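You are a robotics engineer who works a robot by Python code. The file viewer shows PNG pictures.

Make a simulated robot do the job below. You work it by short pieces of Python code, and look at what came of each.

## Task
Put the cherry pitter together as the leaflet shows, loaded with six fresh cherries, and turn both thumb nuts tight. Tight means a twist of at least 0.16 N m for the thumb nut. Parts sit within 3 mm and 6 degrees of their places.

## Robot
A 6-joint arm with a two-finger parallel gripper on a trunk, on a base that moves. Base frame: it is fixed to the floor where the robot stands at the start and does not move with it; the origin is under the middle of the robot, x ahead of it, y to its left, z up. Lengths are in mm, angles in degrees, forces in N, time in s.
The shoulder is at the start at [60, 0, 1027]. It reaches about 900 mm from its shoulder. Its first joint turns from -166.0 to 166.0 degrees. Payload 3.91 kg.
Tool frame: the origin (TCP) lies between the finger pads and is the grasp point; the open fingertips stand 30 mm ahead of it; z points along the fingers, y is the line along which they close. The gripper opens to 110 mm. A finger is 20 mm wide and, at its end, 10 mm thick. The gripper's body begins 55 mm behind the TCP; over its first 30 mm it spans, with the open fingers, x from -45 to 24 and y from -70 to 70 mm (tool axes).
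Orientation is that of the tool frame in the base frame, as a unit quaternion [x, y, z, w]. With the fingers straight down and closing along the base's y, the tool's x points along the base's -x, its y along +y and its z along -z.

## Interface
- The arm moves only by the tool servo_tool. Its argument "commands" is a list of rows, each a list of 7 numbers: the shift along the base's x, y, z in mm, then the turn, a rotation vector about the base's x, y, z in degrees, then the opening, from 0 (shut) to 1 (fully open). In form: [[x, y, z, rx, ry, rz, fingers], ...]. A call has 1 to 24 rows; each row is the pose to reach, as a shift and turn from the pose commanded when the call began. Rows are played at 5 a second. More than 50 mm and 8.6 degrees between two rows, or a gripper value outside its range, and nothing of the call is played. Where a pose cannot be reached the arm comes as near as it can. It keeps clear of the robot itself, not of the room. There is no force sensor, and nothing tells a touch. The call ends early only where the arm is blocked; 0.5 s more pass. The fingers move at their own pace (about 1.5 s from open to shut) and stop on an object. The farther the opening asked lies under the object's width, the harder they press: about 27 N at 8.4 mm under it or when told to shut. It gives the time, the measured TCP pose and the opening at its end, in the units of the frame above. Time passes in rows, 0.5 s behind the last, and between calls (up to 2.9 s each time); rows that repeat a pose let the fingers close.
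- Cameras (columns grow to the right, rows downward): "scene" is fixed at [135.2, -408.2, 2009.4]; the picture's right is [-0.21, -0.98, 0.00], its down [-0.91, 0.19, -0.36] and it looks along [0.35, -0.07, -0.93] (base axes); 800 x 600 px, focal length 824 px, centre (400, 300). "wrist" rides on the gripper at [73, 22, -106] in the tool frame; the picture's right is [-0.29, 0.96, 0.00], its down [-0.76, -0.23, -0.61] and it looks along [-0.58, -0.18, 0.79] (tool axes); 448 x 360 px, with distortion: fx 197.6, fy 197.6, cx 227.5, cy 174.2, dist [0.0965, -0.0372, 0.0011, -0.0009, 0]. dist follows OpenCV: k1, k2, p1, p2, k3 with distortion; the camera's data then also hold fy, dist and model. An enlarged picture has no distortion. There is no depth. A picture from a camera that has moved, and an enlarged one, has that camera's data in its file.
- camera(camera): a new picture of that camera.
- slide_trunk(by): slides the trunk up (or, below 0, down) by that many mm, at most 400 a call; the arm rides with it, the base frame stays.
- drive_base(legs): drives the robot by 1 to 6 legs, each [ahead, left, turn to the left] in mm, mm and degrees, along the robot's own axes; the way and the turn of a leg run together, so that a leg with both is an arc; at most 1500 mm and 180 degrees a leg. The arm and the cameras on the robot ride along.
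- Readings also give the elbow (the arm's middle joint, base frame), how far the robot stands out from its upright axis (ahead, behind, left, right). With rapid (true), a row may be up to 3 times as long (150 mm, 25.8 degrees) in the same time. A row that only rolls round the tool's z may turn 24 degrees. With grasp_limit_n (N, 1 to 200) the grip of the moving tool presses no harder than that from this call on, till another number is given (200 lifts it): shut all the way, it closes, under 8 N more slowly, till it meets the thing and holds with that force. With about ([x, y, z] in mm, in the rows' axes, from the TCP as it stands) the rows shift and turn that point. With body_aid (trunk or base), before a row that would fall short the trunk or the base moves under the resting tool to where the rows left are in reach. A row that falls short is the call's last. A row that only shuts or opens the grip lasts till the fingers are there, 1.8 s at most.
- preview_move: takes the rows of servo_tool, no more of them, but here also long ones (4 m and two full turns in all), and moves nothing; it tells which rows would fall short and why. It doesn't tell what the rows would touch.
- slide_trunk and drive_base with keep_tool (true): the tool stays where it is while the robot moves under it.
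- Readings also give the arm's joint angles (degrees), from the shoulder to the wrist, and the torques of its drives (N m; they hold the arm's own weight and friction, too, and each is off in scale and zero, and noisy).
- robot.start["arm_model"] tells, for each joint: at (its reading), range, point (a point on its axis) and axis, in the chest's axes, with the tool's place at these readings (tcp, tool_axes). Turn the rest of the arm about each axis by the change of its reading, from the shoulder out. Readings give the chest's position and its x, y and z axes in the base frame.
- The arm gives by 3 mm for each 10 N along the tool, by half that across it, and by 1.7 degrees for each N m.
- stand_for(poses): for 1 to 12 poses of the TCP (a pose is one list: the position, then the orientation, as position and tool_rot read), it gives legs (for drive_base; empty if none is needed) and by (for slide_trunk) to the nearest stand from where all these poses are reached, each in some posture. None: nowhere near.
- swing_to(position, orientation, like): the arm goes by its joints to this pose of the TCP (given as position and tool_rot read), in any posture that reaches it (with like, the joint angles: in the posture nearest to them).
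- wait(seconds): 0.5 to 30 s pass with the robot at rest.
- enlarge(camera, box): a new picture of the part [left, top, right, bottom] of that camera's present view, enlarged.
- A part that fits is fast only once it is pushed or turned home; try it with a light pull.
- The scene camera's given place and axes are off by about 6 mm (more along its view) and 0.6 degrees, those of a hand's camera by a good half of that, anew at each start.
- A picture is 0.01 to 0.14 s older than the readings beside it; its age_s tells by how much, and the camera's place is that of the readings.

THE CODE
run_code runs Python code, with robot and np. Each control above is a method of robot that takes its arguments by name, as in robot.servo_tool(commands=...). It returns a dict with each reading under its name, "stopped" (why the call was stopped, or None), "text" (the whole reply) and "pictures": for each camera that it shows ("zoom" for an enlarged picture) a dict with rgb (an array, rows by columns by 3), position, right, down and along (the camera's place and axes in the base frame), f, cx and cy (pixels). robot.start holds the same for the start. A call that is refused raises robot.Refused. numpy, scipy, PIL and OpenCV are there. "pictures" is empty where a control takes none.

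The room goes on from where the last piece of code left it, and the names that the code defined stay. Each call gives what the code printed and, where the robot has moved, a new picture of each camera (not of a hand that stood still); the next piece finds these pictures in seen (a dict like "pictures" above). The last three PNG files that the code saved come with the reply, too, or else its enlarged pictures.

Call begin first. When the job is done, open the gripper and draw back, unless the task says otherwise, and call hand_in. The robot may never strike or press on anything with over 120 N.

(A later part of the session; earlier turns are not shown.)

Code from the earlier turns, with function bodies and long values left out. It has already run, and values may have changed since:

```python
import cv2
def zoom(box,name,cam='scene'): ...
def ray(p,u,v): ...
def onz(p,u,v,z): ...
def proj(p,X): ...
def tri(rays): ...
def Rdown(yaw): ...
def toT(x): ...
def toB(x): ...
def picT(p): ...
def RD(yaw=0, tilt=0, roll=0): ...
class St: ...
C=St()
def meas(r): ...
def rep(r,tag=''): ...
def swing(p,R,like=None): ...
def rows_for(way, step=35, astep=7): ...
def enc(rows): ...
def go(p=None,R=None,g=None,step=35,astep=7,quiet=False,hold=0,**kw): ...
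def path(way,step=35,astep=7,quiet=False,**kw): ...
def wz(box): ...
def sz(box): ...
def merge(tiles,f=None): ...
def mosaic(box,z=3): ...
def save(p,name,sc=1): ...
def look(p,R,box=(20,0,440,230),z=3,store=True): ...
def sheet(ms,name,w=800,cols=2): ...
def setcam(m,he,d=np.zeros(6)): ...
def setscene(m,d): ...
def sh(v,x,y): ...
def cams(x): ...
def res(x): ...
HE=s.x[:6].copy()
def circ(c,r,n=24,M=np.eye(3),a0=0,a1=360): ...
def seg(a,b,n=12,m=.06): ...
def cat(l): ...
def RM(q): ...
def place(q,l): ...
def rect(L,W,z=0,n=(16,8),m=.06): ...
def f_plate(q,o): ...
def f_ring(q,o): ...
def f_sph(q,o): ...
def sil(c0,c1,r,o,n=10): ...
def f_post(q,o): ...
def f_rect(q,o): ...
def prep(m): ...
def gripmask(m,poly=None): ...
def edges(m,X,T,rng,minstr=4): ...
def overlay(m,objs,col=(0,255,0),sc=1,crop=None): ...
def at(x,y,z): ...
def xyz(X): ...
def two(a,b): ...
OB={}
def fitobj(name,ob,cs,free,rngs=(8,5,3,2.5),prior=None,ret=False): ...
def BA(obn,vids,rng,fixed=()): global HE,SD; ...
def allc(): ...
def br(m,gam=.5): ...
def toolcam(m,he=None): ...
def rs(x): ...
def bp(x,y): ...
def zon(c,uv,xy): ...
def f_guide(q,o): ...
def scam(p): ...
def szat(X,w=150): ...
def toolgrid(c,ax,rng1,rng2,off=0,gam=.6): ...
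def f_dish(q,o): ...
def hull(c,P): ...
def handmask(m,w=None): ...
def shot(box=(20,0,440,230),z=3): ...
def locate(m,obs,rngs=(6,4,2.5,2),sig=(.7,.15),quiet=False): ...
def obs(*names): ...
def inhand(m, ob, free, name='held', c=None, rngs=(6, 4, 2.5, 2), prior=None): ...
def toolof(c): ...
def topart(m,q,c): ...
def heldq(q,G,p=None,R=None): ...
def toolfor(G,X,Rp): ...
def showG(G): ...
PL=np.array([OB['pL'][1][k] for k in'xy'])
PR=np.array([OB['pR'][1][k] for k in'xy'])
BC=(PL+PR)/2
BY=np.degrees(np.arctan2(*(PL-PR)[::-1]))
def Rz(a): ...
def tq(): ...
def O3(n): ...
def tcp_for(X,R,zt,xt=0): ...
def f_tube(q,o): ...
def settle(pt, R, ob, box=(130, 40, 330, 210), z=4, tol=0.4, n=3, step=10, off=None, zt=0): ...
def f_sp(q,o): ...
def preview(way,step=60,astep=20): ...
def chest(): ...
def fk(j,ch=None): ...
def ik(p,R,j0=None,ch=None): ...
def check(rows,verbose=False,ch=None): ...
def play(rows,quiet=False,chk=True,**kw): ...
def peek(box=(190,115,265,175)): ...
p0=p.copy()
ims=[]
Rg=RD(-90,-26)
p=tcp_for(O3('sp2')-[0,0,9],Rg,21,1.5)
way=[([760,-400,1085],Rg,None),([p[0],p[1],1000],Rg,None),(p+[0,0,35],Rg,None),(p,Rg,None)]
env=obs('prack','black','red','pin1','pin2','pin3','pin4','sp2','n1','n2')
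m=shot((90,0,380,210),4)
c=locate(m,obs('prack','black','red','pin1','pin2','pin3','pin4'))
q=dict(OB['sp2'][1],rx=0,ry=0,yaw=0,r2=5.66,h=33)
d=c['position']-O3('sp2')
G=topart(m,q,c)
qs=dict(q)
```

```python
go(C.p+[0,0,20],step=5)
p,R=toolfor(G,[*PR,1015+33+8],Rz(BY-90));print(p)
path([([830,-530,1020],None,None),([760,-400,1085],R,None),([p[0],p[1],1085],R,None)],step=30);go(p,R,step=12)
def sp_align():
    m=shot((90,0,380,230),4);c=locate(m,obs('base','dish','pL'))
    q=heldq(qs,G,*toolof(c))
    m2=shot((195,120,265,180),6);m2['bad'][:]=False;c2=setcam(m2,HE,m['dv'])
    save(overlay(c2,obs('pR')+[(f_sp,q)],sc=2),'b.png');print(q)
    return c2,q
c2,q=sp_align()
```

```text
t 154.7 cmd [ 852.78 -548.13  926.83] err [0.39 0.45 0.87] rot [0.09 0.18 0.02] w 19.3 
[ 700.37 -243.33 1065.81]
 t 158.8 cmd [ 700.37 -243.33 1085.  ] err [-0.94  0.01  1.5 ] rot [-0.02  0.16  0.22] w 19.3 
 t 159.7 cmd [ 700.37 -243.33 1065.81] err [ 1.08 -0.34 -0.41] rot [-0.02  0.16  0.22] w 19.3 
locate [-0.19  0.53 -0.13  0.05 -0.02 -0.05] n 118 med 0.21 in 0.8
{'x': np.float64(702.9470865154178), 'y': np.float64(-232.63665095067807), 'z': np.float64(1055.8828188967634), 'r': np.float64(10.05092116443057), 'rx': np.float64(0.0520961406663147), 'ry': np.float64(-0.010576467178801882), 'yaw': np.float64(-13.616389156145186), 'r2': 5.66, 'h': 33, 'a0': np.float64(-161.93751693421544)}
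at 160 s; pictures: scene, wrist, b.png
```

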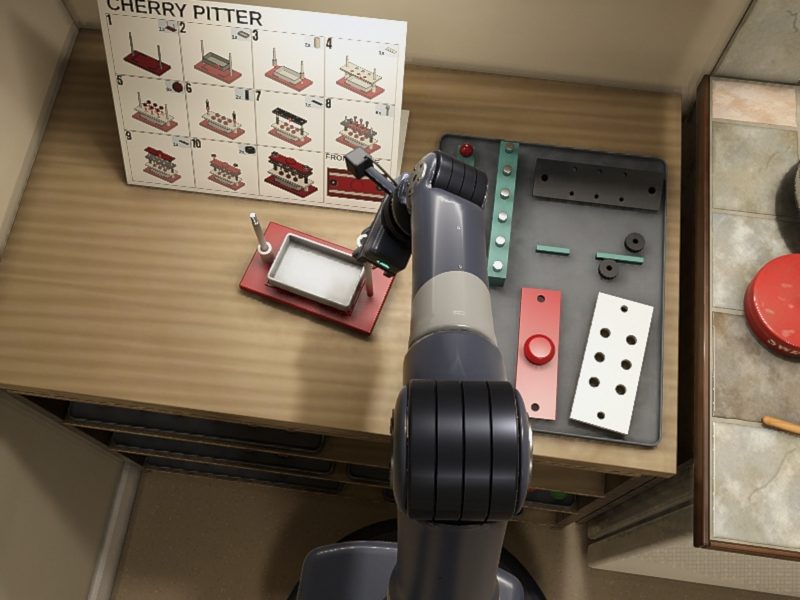

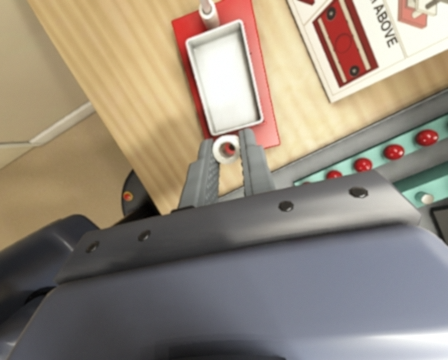

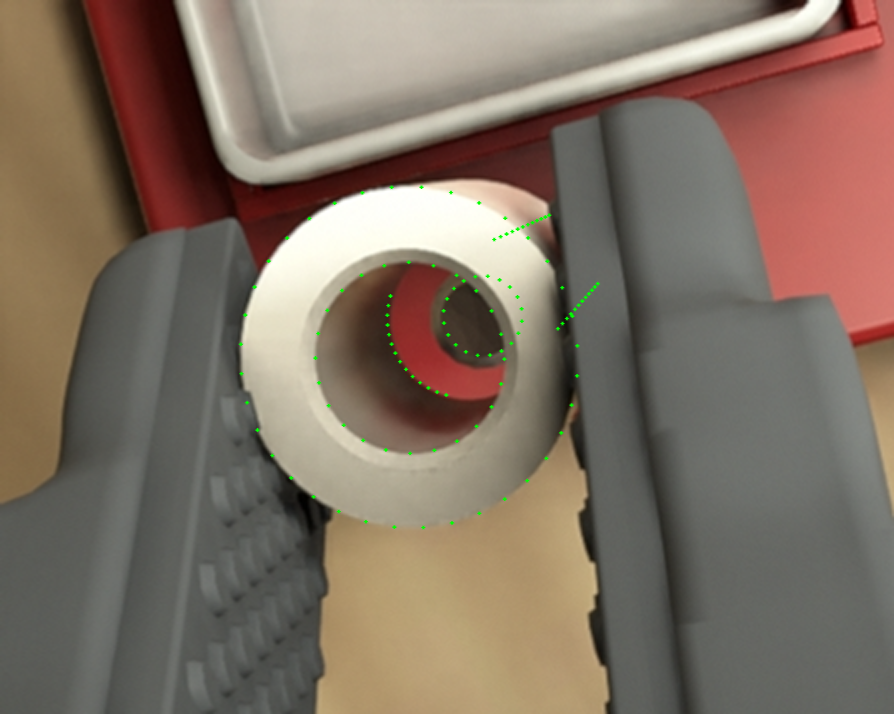

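```python
p0=p+[0.1,-0.3,0];ims=[]
for dz in(14,32,45,70,110,140,145.5):
    go(p0-[0,0,dz],step=4 if dz<60 else 7);ims.append(peek())
    assert abs(C.mp[2]-C.p[2])<2.8
go(g=32/110,hold=1)
go([C.p[0],C.p[1],1085],step=15)
sheet(ims,'a.png',w=336,cols=4)
go([*BC,1075],RD(-40),g=1);ms=[shot()]
go([*BC,1075],RD(10));ms.append(shot())
cc=[locate(m,obs('base','dish','pL','pR')) for m in ms]
OB['sp1']=(f_ring,dict(x=PL[0],y=PL[1],z=910,r=10.05));OB['sp2']=(f_ring,dict(x=PR[0],y=PR[1],z=910,r=10.05))
for n in('sp1','sp2'): fitobj(n,OB[n],cc,['x','y','z'],rngs=(4,3,2))
sheet([overlay(c,obs('dish','pL','pR','sp1','sp2')) for c in cc],'b.png',w=1216,cols=1)
```

```text
t 160.9 cmd [ 700.47 -243.63 1051.81] err [0.32 0.05 0.99] rot [-0.02  0.16  0.22] w 19.3 
 t 162.2 cmd [ 700.47 -243.63 1033.81] err [-0.18 -0.34 -0.51] rot [0.05 0.24 0.25] w 19.3 
 t 163.3 cmd [ 700.47 -243.63 1020.81] err [ 0.61 -0.49 -0.01] rot [-0.02  0.16  0.22] w 19.3 
 t 164.5 cmd [ 700.47 -243.63  995.81] err [-0.03 -0.18 -0.41] rot [0.05 0.24 0.25] w 19.3 
 t 166.0 cmd [ 700.47 -243.63  955.81] err [ 1.06 -0.86  0.19] rot [-0.02  0.16  0.22] w 19.3 
 t 167.5 cmd [ 700.47 -243.63  925.81] err [ 0.38  0.17 -0.41] rot [-0.02  0.16  0.22] w 19.3 
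 t 167.9 cmd [ 700.47 -243.63  920.31] err [-0.11 -1.16 -0.91] rot [-0.02  0.16  0.22] w 19.3 
 t 168.7 cmd [ 700.47 -243.63  920.31] err [-0.55 -1.1  -1.61] rot [-0.02  0.16  0.22] w 32.3 
 t 171.3 cmd [ 700.47 -243.63 1085.  ] err [-1.23 -0.07  1.6 ] rot [-0.02  0.16  0.22] w 32.3 
 t 173.8 cmd [ 722.37 -153.39 1075.  ] err [ 0.77  0.72 -0.2 ] rot [-0.05  0.36  0.12] w 110.0 
 t 175.9 cmd [ 722.37 -153.39 1075.  ] err [ 0.99  1.   -0.3 ] rot [-0.25  0.05  0.02] w 110.0 
locate [ 0.36  0.07 -0.49 -0.    0.13  0.16] n 217 med 0.27 in 0.95
locate [ 0.77 -0.02 -0.56 -0.02  0.09 -0.03] n 198 med 0.25 in 0.94
sp1 {'x': 741.67, 'y': -73.45, 'z': 910.09, 'r': 10.05} n 49 med 0.06 in 1.0
sp2 {'x': 702.97, 'y': -233.79, 'z': 909.94, 'r': 10.05} n 49 med 0.09 in 1.0
at 176 s; pictures: scene, wrist, a.png, b.png
```

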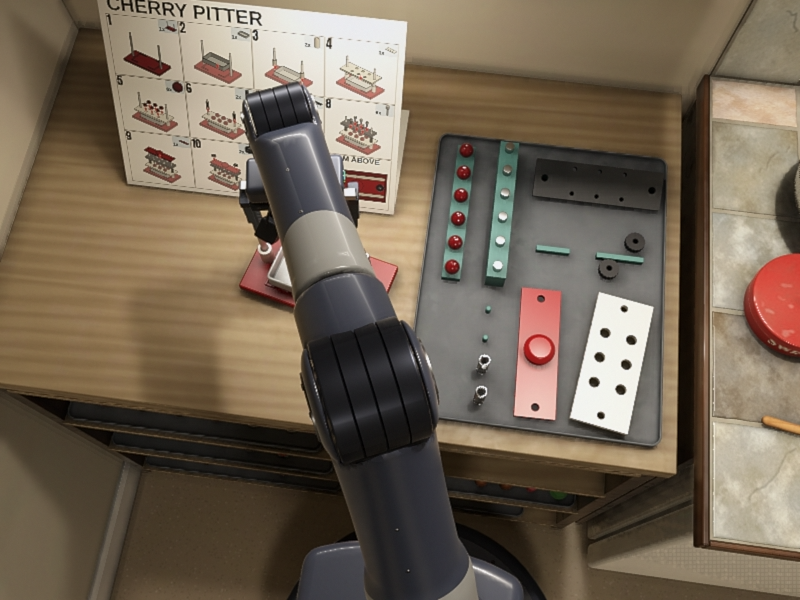

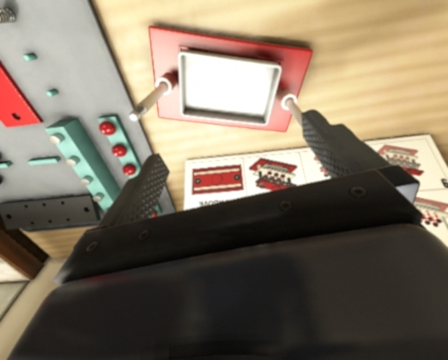

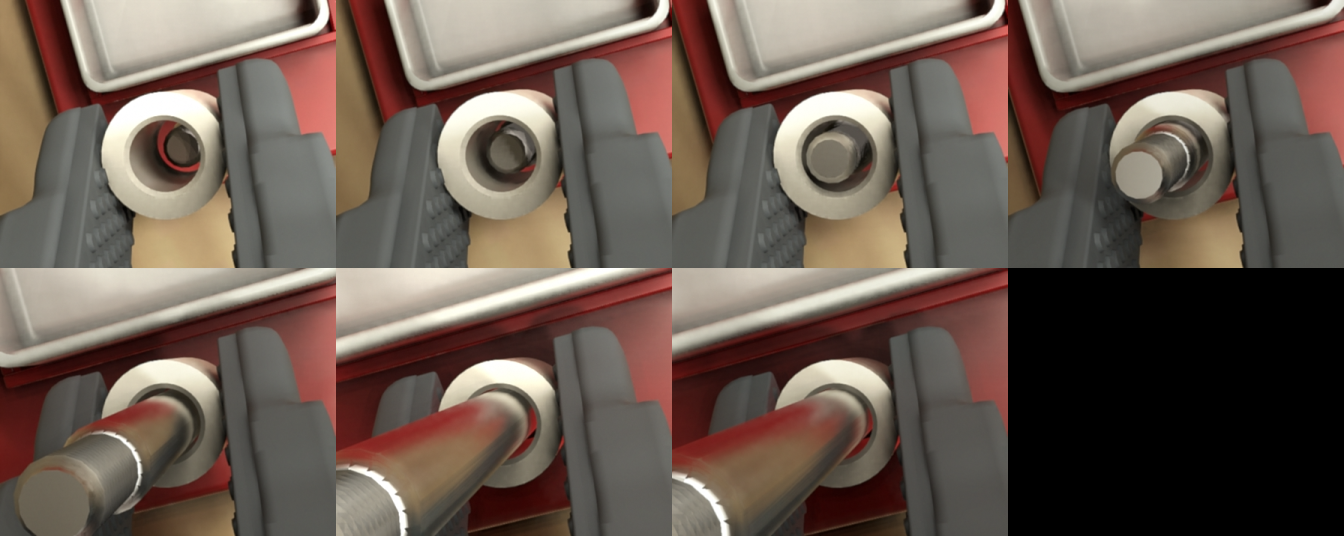

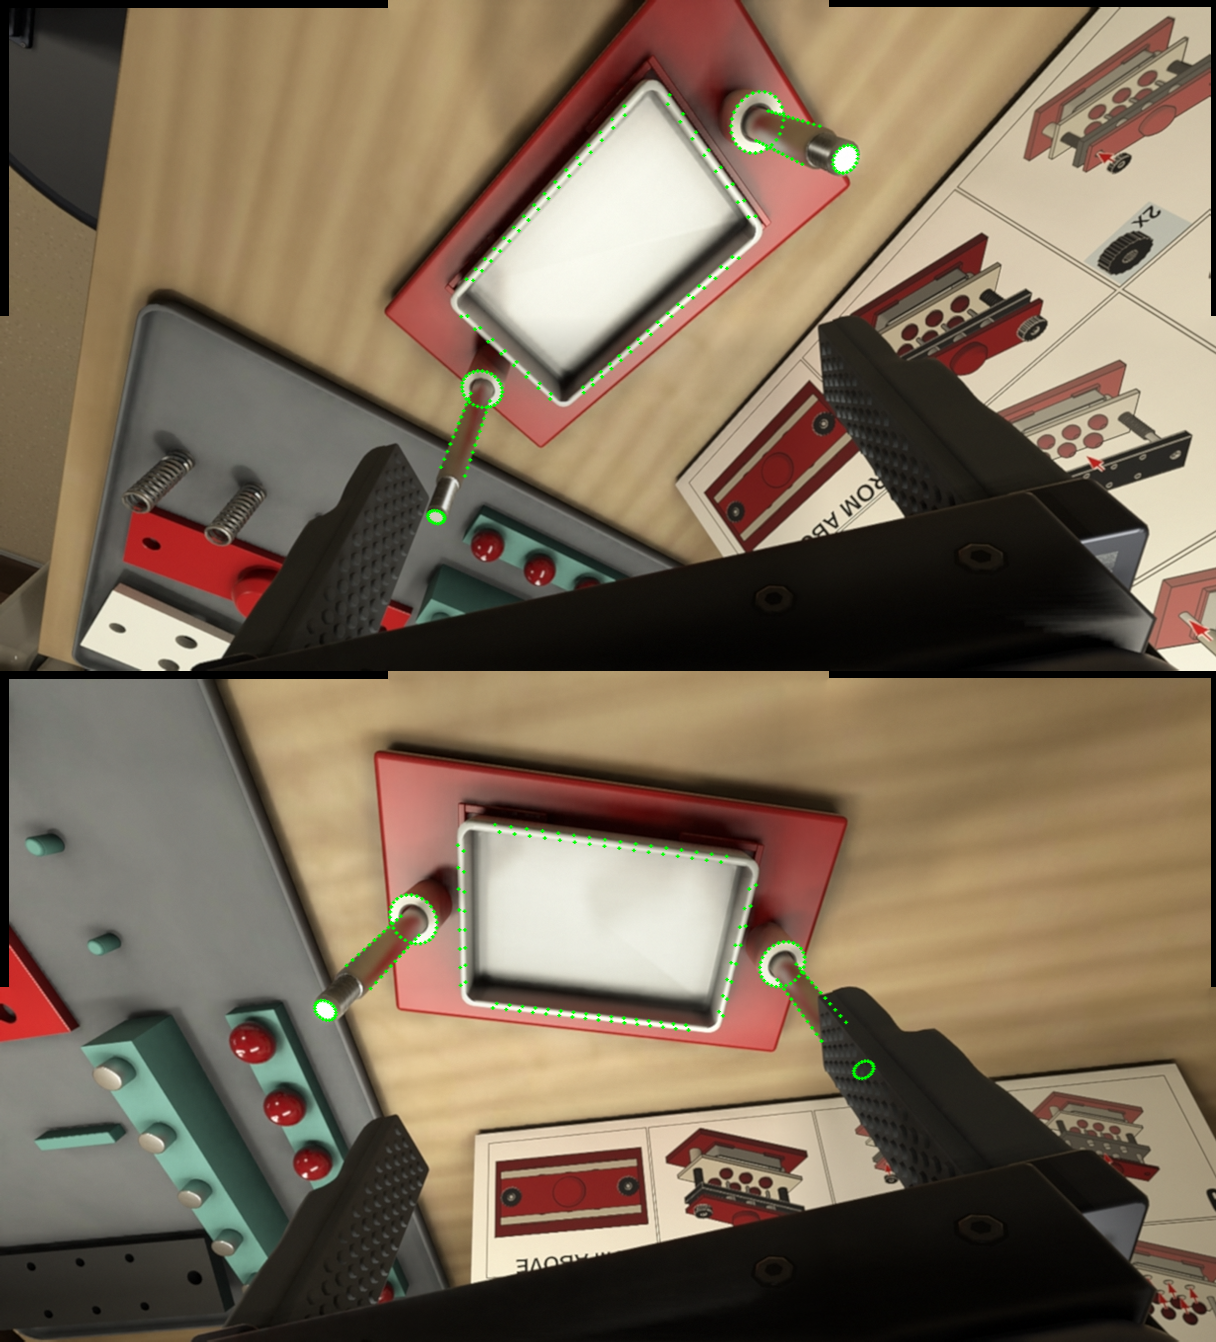

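```python
go([640,-480,1075],RD(0))
ims=[]
for b in([325,35,405,95],[122,72,202,132],[255,88,335,148],[322,95,402,155],[255,145,335,205],[130,130,210,190]):
    ims.append(sz(b)['rgb'])
sheet(ims[:4],'a.png');sheet(ims[4:],'b.png')
```

```text
t 179.1 cmd [ 640. -480. 1075.] err [-0.7   0.36 -1.4 ] rot [ 0.13 -0.09  0.2 ] w 110.0
at 179 s; pictures: scene, wrist, a.png, b.png
```

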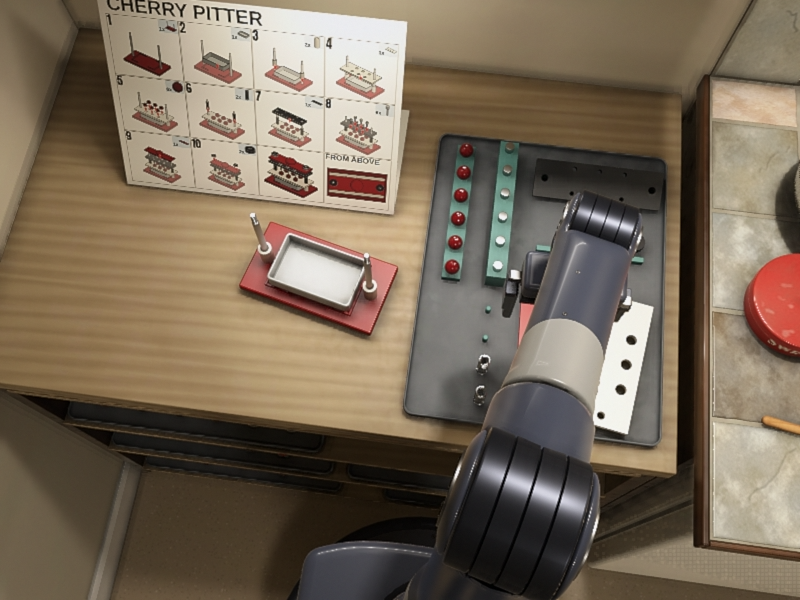

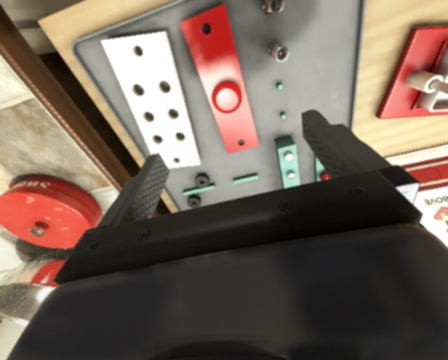

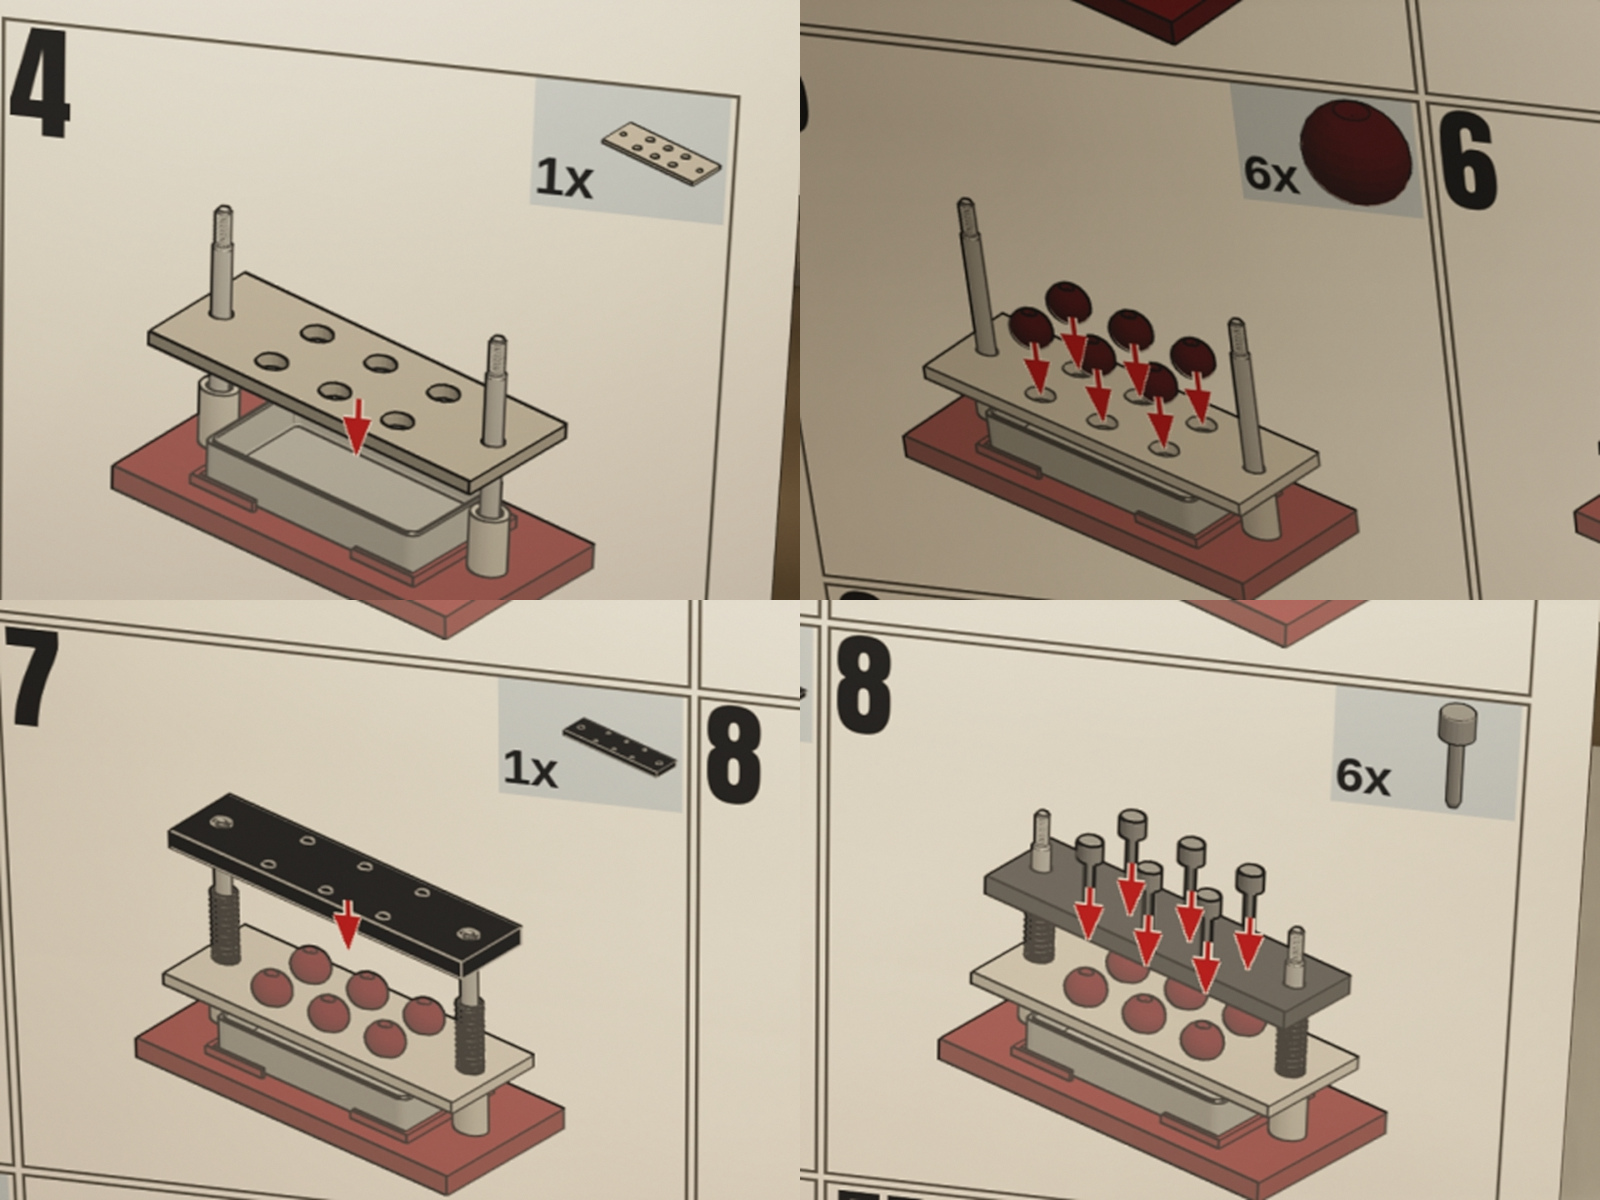

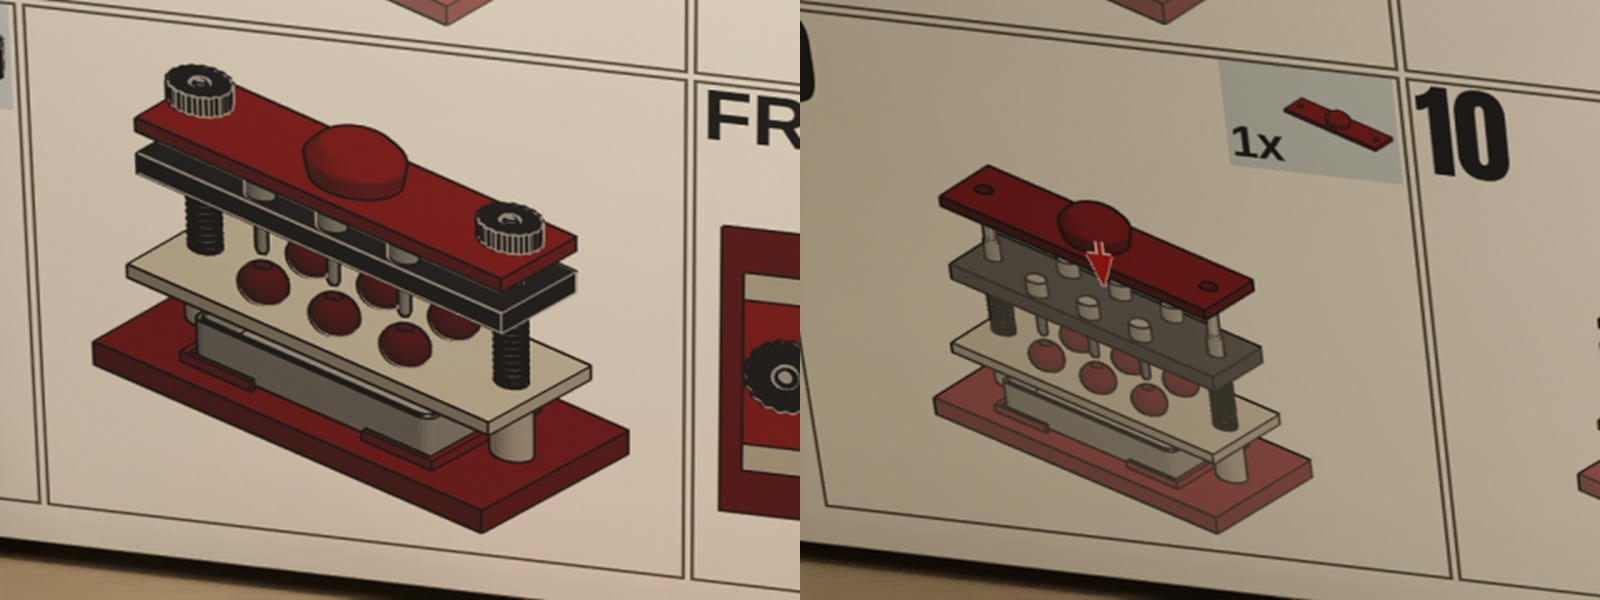

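```python
qw=OB['white'][1];Rg=RD(qw['yaw']);p=np.array([qw['x'],qw['y'],873.5+30])-Rg.apply([0,.25,0])
go(p+[0,0,90],Rg,g=93/110);go(p+[0,0,25],step=20)
env=obs('white','red','s2','n2')
m=shot((90,0,400,210),3);c=locate(m,env)
m,c=settle(p,Rg,env,box=(90,0,400,210),z=3,off=m['dv'][:3],zt=25,n=2,tol=.6)
save(overlay(c,env),'a.png')
go(g=0,grasp_limit_n=200,hold=2)
go(C.p+[0,0,12],step=4)
m=shot((90,0,400,210),4)
q=dict(qw,z=qw['z']+12);G=inhand(m,(f_plate,q),['x','y','z','yaw','rx','ry']);showG(G)
save(overlay(setcam(m,HE),[(f_plate,q)]),'b.png')
```

```text
t 180.7 cmd [ 644.72 -589.57  993.5 ] err [-0.2   0.67 -0.1 ] rot [-0.09 -0.24 -0.01] w 95.2 
 t 181.9 cmd [ 644.72 -589.57  928.5 ] err [ 0.21 -1.09 -0.2 ] rot [-0.1  -0.12 -0.01] w 93.4 
locate [ 0.6  -1.42 -1.07 -0.07 -0.08  0.01] n 162 med 0.12 in 0.96
settle 0 err [-1.02  0.6   0.84] rot [-0.08 -0.06 -0.01] reading [-2.48  1.47  0.3 ]
settle 1 err [-0.36  0.18 -0.2 ] rot [-0.07 -0.07  0.01] reading [-0.63 -0.22  1.9 ]
 t 184.6 cmd [ 645.14 -588.75  903.74] err [-0.58 -0.88  1.16] rot [-0.  -0.   0.1] w 79.7 
 t 185.6 cmd [ 645.14 -588.75  915.74] err [-0.2  -0.74 -0.24] rot [-0.  -0.   0.1] w 79.7 
held {'x': 644.72, 'y': -588.31, 'z': 896.0, 'yaw': -9.42, 'rx': -0.22, 'ry': 0.01, 'L': 194.3, 'W': 80.05, 'd': 82.11, 'r': 5.73, 'hx': 38.05, 'hy': 19.02, 'hr': 7.91} n 113 med 0.26 in 0.84
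in hand [ 0.48  0.37 19.74] [-0.22  0.01 -0.03]
at 186 s; pictures: scene, wrist, a.png, b.png
```

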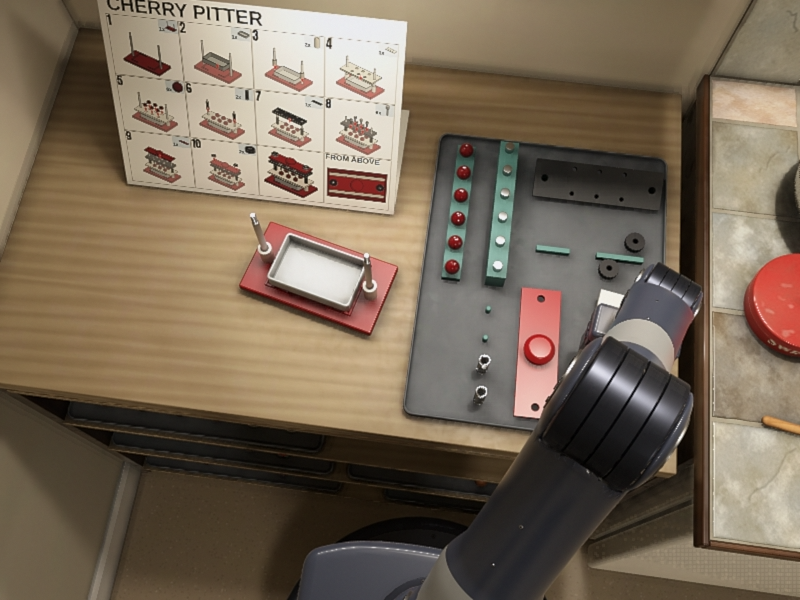

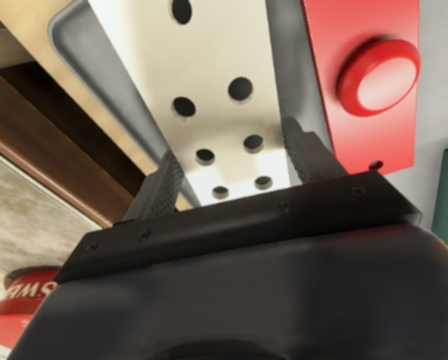

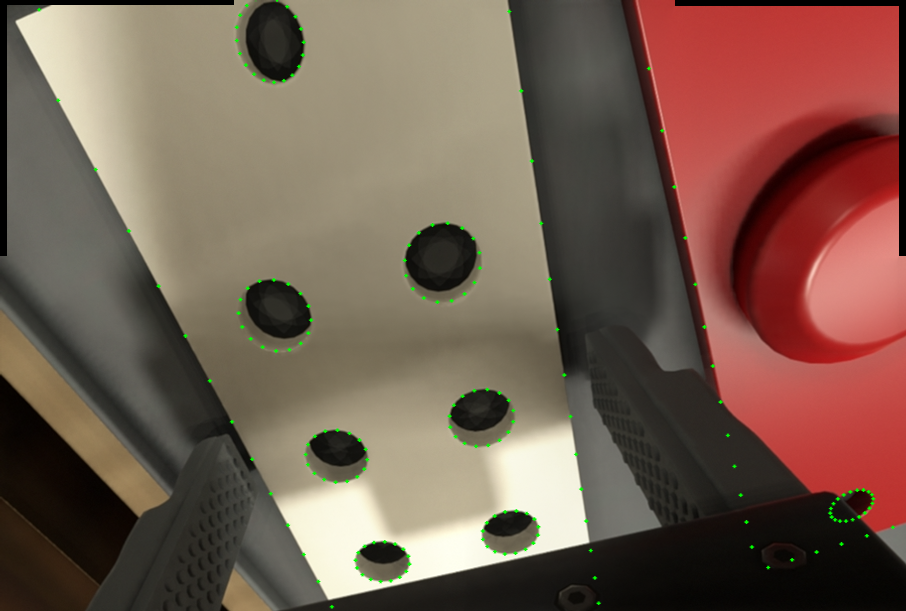

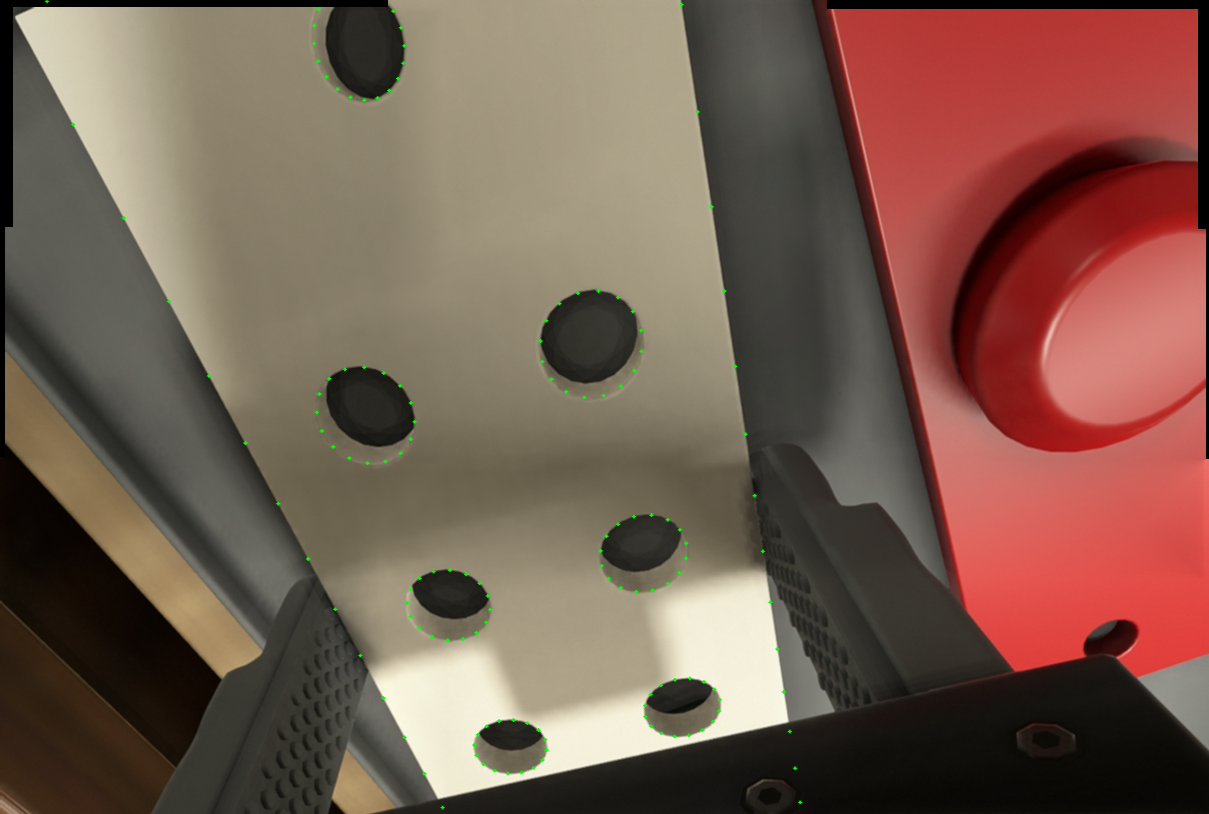

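```python
go(C.p+[0,0,80],step=20)
p,R=toolfor(G,[*BC,1015+7+6],Rz(BY));print(p)
path([([650,-450,1080],None,None),([p[0],p[1],1080],R,None)],step=30);go(p,R,step=12)
def plate_check(q0,G,ob,tag='a'):
    m=shot((20,0,440,210),3)
    q=heldq(q0,G);G2=inhand(m,(f_plate,q),['x','y','z','yaw','rx','ry'],rngs=(4,2.5,2));showG(G2)
    s=prep(szat([741,-75,1000],132))
    save(overlay(setcam(m,HE),[(f_plate,q)]+obs('pR')),'a.png');save(overlay(s,[(f_plate,q)]+obs('pL')),'b.png')
    return m,s,q,G2
m,s,q,G2=plate_check(qw,G,None)
```

```text
t 186.9 cmd [ 645.14 -588.75  995.74] err [-0.12  0.24 -0.84] rot [-0.  -0.   0.1] w 79.7 
[ 722.91 -153.03 1047.74]
 t 191.9 cmd [ 722.91 -153.03 1080.  ] err [-1.1   0.21  0.1 ] rot [0.16 0.2  0.12] w 79.7 
 t 192.8 cmd [ 722.91 -153.03 1047.74] err [ 0.11 -0.54  0.86] rot [0.08 0.28 0.12] w 79.7 
held {'x': 722.46, 'y': -153.42, 'z': 1027.91, 'yaw': 76.42, 'rx': 0.06, 'ry': 0.1, 'L': 194.3, 'W': 80.05, 'd': 82.11, 'r': 5.73, 'hx': 38.05, 'hy': 19.02, 'hr': 7.91} n 124 med 0.34 in 0.87
in hand [ 0.48  0.27 19.83] [-0.16  0.1  -0.05]
at 193 s; pictures: scene, wrist, a.png, b.png
```

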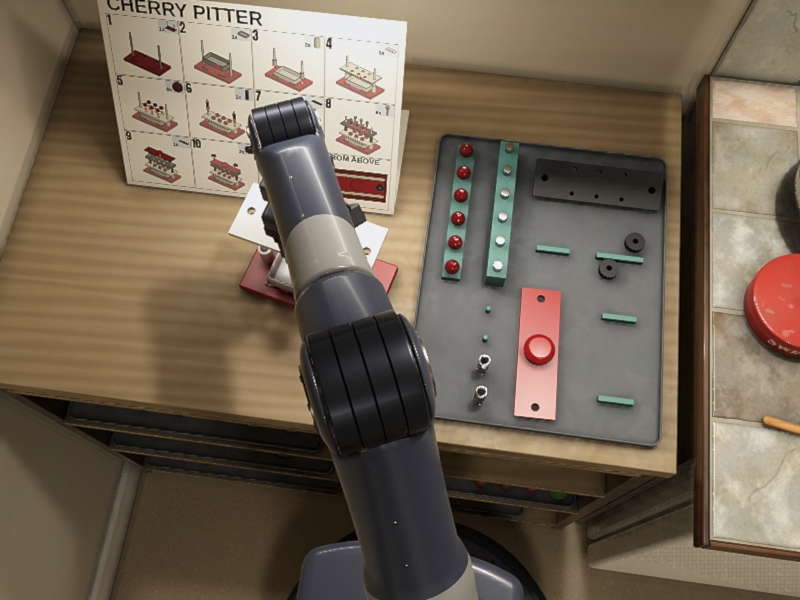

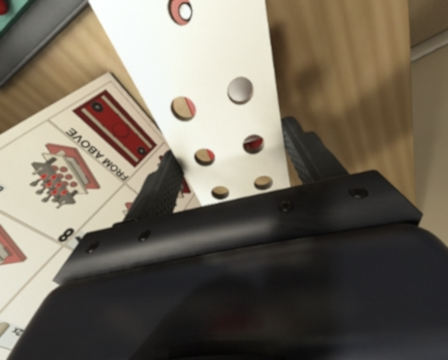

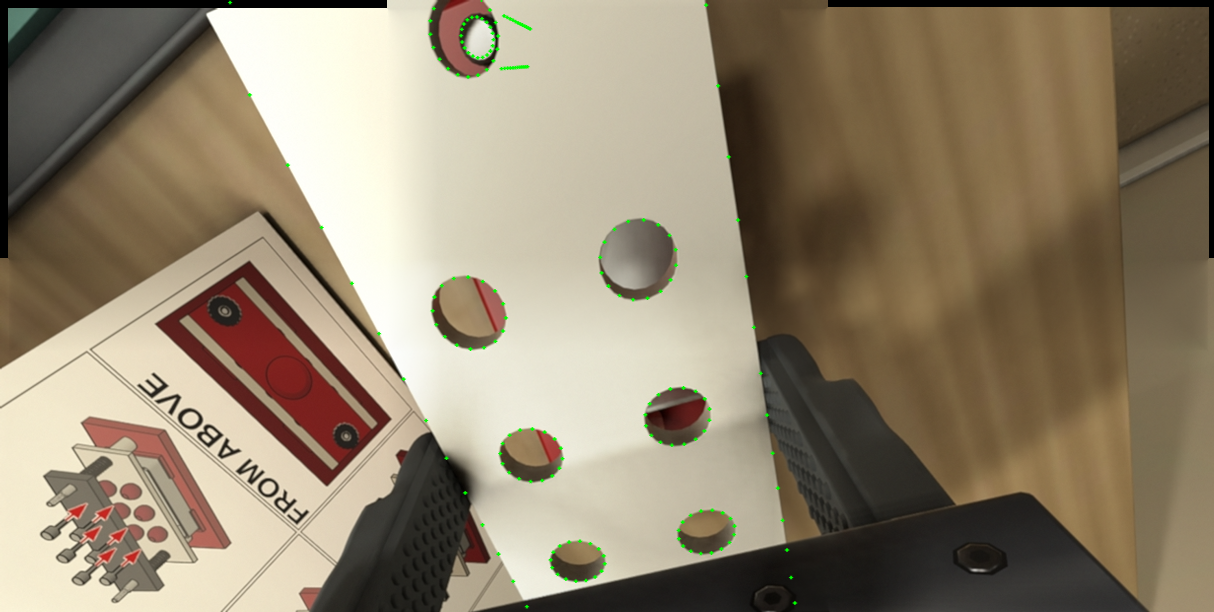

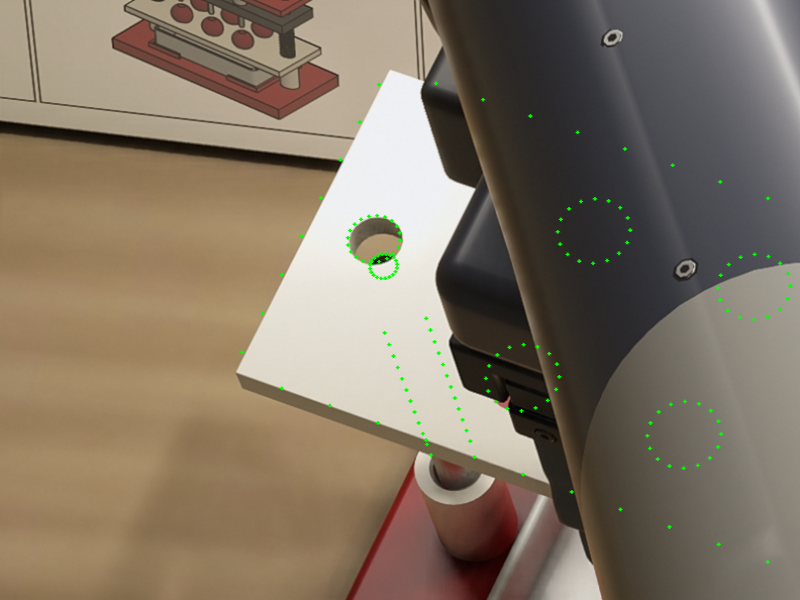

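```python
p0=p.copy();ims=[]
def both(): 
    a=wz((140,0,230,72))['rgb'];b=szat([741,-74,C.p[2]-20],60)['rgb'];return [a,cv2.resize(b,(448,336))]
for dz in(14,23,29,38):
    go(p0-[0,0,dz],step=3);tq();ims+=both()
    assert abs(C.mp[2]-C.p[2])<2.8
sheet(ims,'a.png',w=400,cols=4)
```

```text
t 194.2 cmd [ 722.91 -153.03 1033.74] err [-0.2  -1.17  0.06] rot [0.   0.19 0.12] w 79.7 
   tq [0.61, -18.68, 0.87, -6.85, 0.0, 0.07, -0.14]
 t 195.3 cmd [ 722.91 -153.03 1024.74] err [ 1.35 -1.37  1.06] rot [0.   0.19 0.12] w 79.7 
   tq [0.03, -18.19, 0.87, -7.04, -0.06, 0.05, -0.04]
 t 196.0 cmd [ 722.91 -153.03 1018.74] err [ 0.04  0.29 -0.44] rot [ 0.08  0.28 -0.04] w 79.7 
   tq [1.27, -18.38, 0.89, -8.04, -0.15, -0.45, -0.2]
 t 197.0 cmd [ 722.91 -153.03 1009.74] err [ 0.23 -0.28  0.86] rot [-0.07  0.11  0.12] w 79.7 
   tq [0.32, -18.38, 0.95, -6.59, -0.12, -0.27, -0.18]
at 197 s; pictures: scene, wrist, a.png
```

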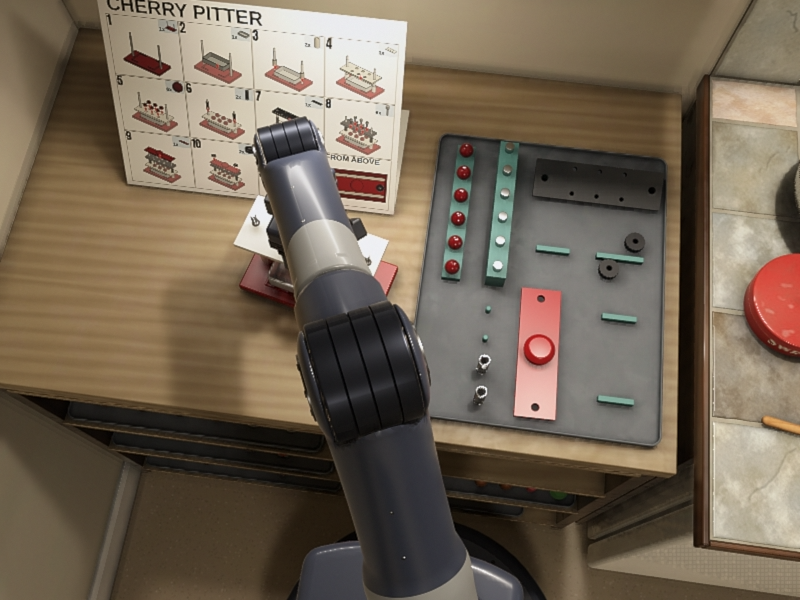

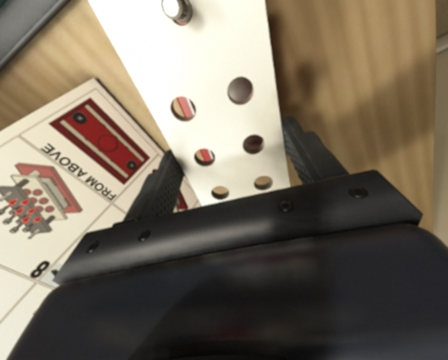

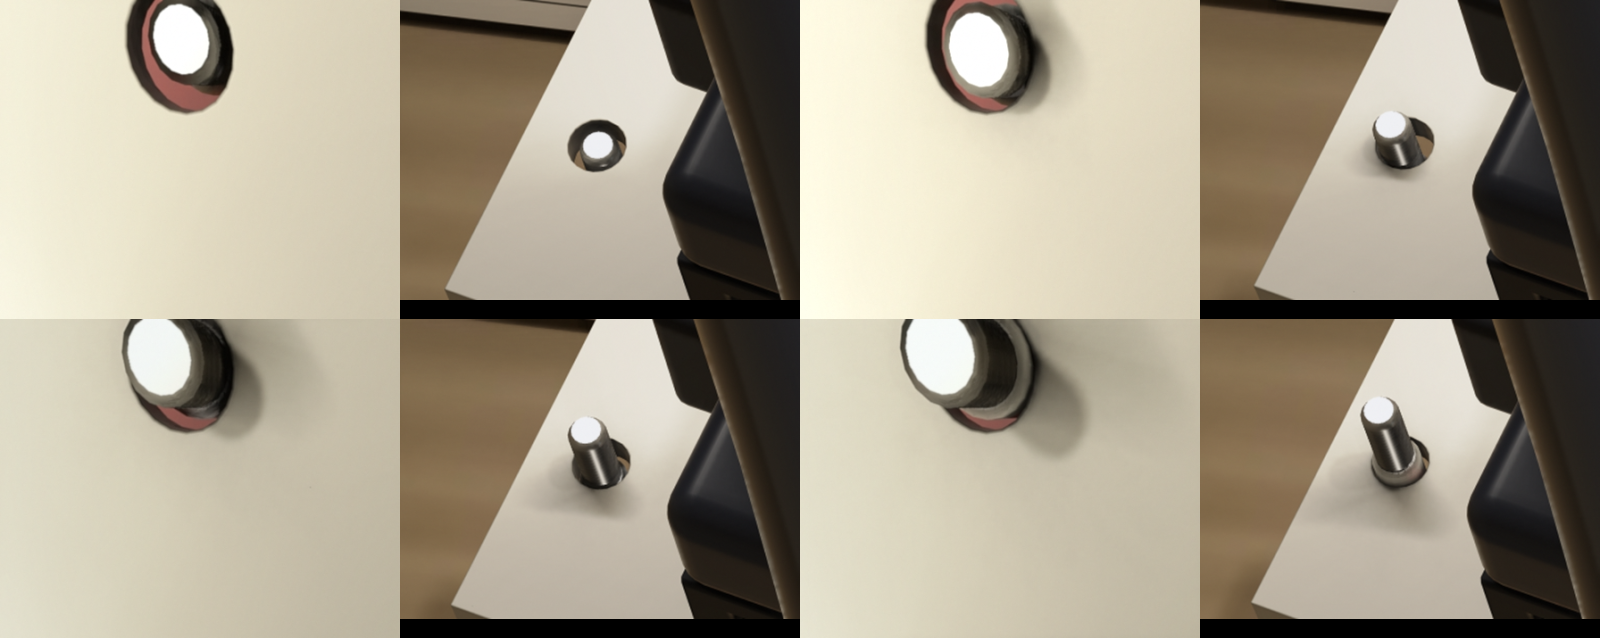

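```python
p0=p0+[-.5,0,0];ims=[]
for dz in(55,80,100,108,111):
    go(p0-[0,0,dz],step=5 if dz<105 else 3);tq();ims+=both()
    assert abs(C.mp[2]-C.p[2])<2.8
sheet(ims,'a.png',w=400,cols=4)
```

```text
t 198.0 cmd [ 722.41 -153.03  992.74] err [ 1.81 -2.45 -0.64] rot [-0.08  0.27  0.12] w 79.7 
   tq [0.42, -19.09, 0.79, -6.39, 0.04, -0.07, -0.1]
 t 199.3 cmd [ 722.41 -153.03  967.74] err [ 0.79 -0.15 -0.64] rot [-0.08  0.27  0.12] w 79.7 
   tq [0.47, -19.62, 0.93, -6.25, 0.01, -0.04, -0.1]
 t 200.6 cmd [ 722.41 -153.03  947.74] err [-0.47  0.15 -0.14] rot [0.   0.19 0.22] w 79.7 
   tq [0.4, -19.18, 0.93, -6.07, 0.05, -0.11, -0.12]
 t 201.6 cmd [ 722.41 -153.03  939.74] err [0.1  0.03 0.16] rot [0.   0.19 0.22] w 79.7 
   tq [0.41, -19.08, 0.98, -5.83, 0.05, -0.12, -0.13]
 t 202.1 cmd [ 722.41 -153.03  936.74] err [ 0.51 -0.25  2.26] rot [ 0.17  0.04 -0.04] w 79.7 
   tq [0.09, -17.54, 0.91, -5.3, -0.14, -0.04, -0.03]
at 202 s; pictures: scene, wrist, a.png
```

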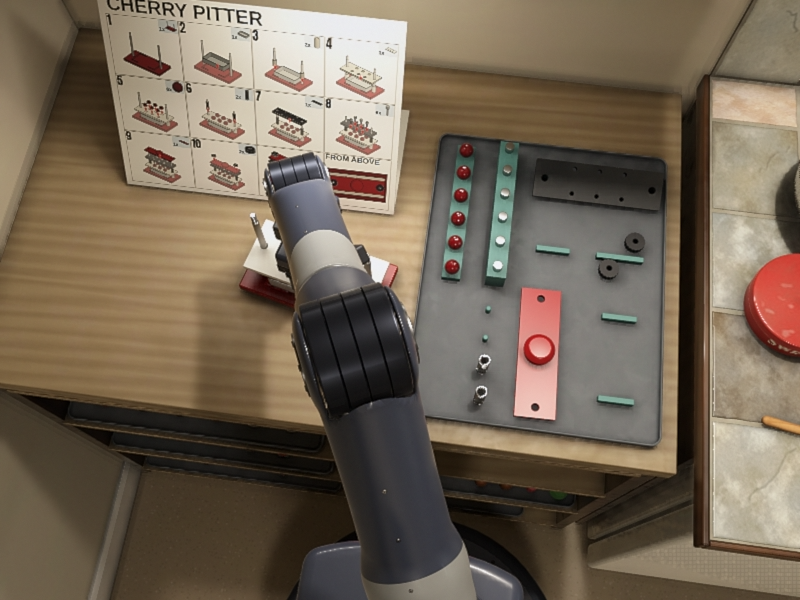

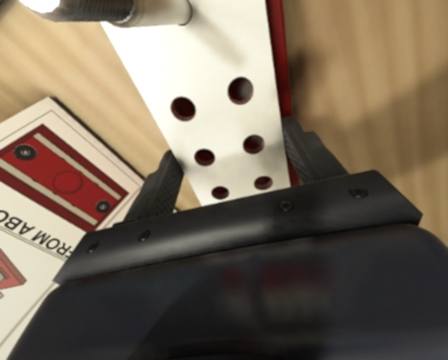

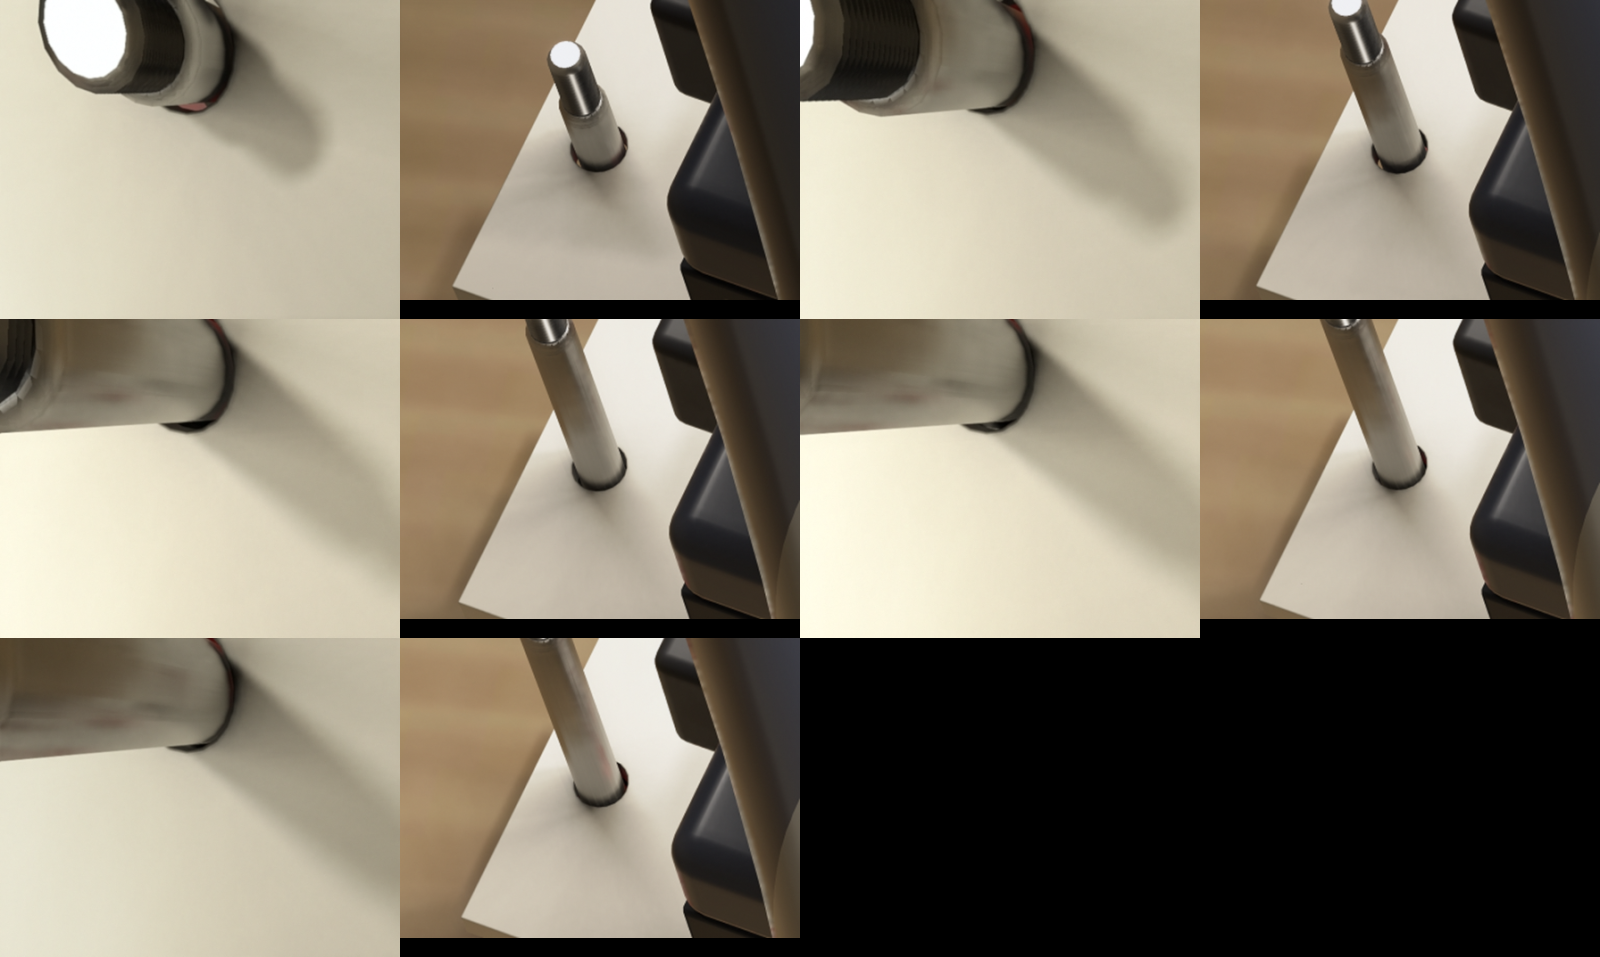

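```python
go(g=93/110,hold=1)
go([*BC,1075],step=15)
ms=[shot()]
go([*BC,1075],RD(10));ms.append(shot())
go([*BC,1075],RD(-30));ms.append(shot())
cc=[locate(m,obs('base','pL','pR','crack','ch5','ch4','red','prack')) for m in ms]
OB['white']=(f_plate,dict(qw,x=BC[0],y=BC[1],z=917.5,yaw=BY,rx=0,ry=0))
fitobj('white',OB['white'],cc,['x','y','z','yaw','rx','ry'],rngs=(4,3,2))
sheet([overlay(c,obs('white','pL','pR','base')) for c in cc[1:]],'b.png',w=1216,cols=1)
```

```text
t 202.9 cmd [ 722.41 -153.03  936.74] err [ 1.45 -2.04  0.26] rot [ 0.09  0.12 -0.04] w 92.8 
 t 205.4 cmd [ 722.37 -153.39 1075.  ] err [ 0.22 -1.06 -0.3 ] rot [-0.07  0.11  0.12] w 92.8 
 t 207.7 cmd [ 722.37 -153.39 1075.  ] err [-0.99 -0.    0.3 ] rot [-0.19 -0.17 -0.2 ] w 92.8 
 t 209.2 cmd [ 722.37 -153.39 1075.  ] err [ 0.53 -0.74  0.  ] rot [-0.22  0.14  0.17] w 92.8 
locate [-0.18 -0.71 -0.33 -0.08 -0.08  0.1 ] n 103 med 0.18 in 0.79
locate [-0.18  0.07 -0.51 -0.14 -0.25  0.4 ] n 197 med 0.22 in 0.9
locate [-0.    0.03 -0.12 -0.16  0.04  0.41] n 189 med 0.19 in 0.96
white {'x': 723.01, 'y': -154.07, 'z': 917.5, 'yaw': 76.51, 'rx': -0.29, 'ry': 0.04, 'L': 194.3, 'W': 80.05, 'd': 82.11, 'r': 5.73, 'hx': 38.05, 'hy': 19.02, 'hr': 7.91} n 511 med 0.25 in 0.97
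at 209 s; pictures: scene, wrist, b.png
```

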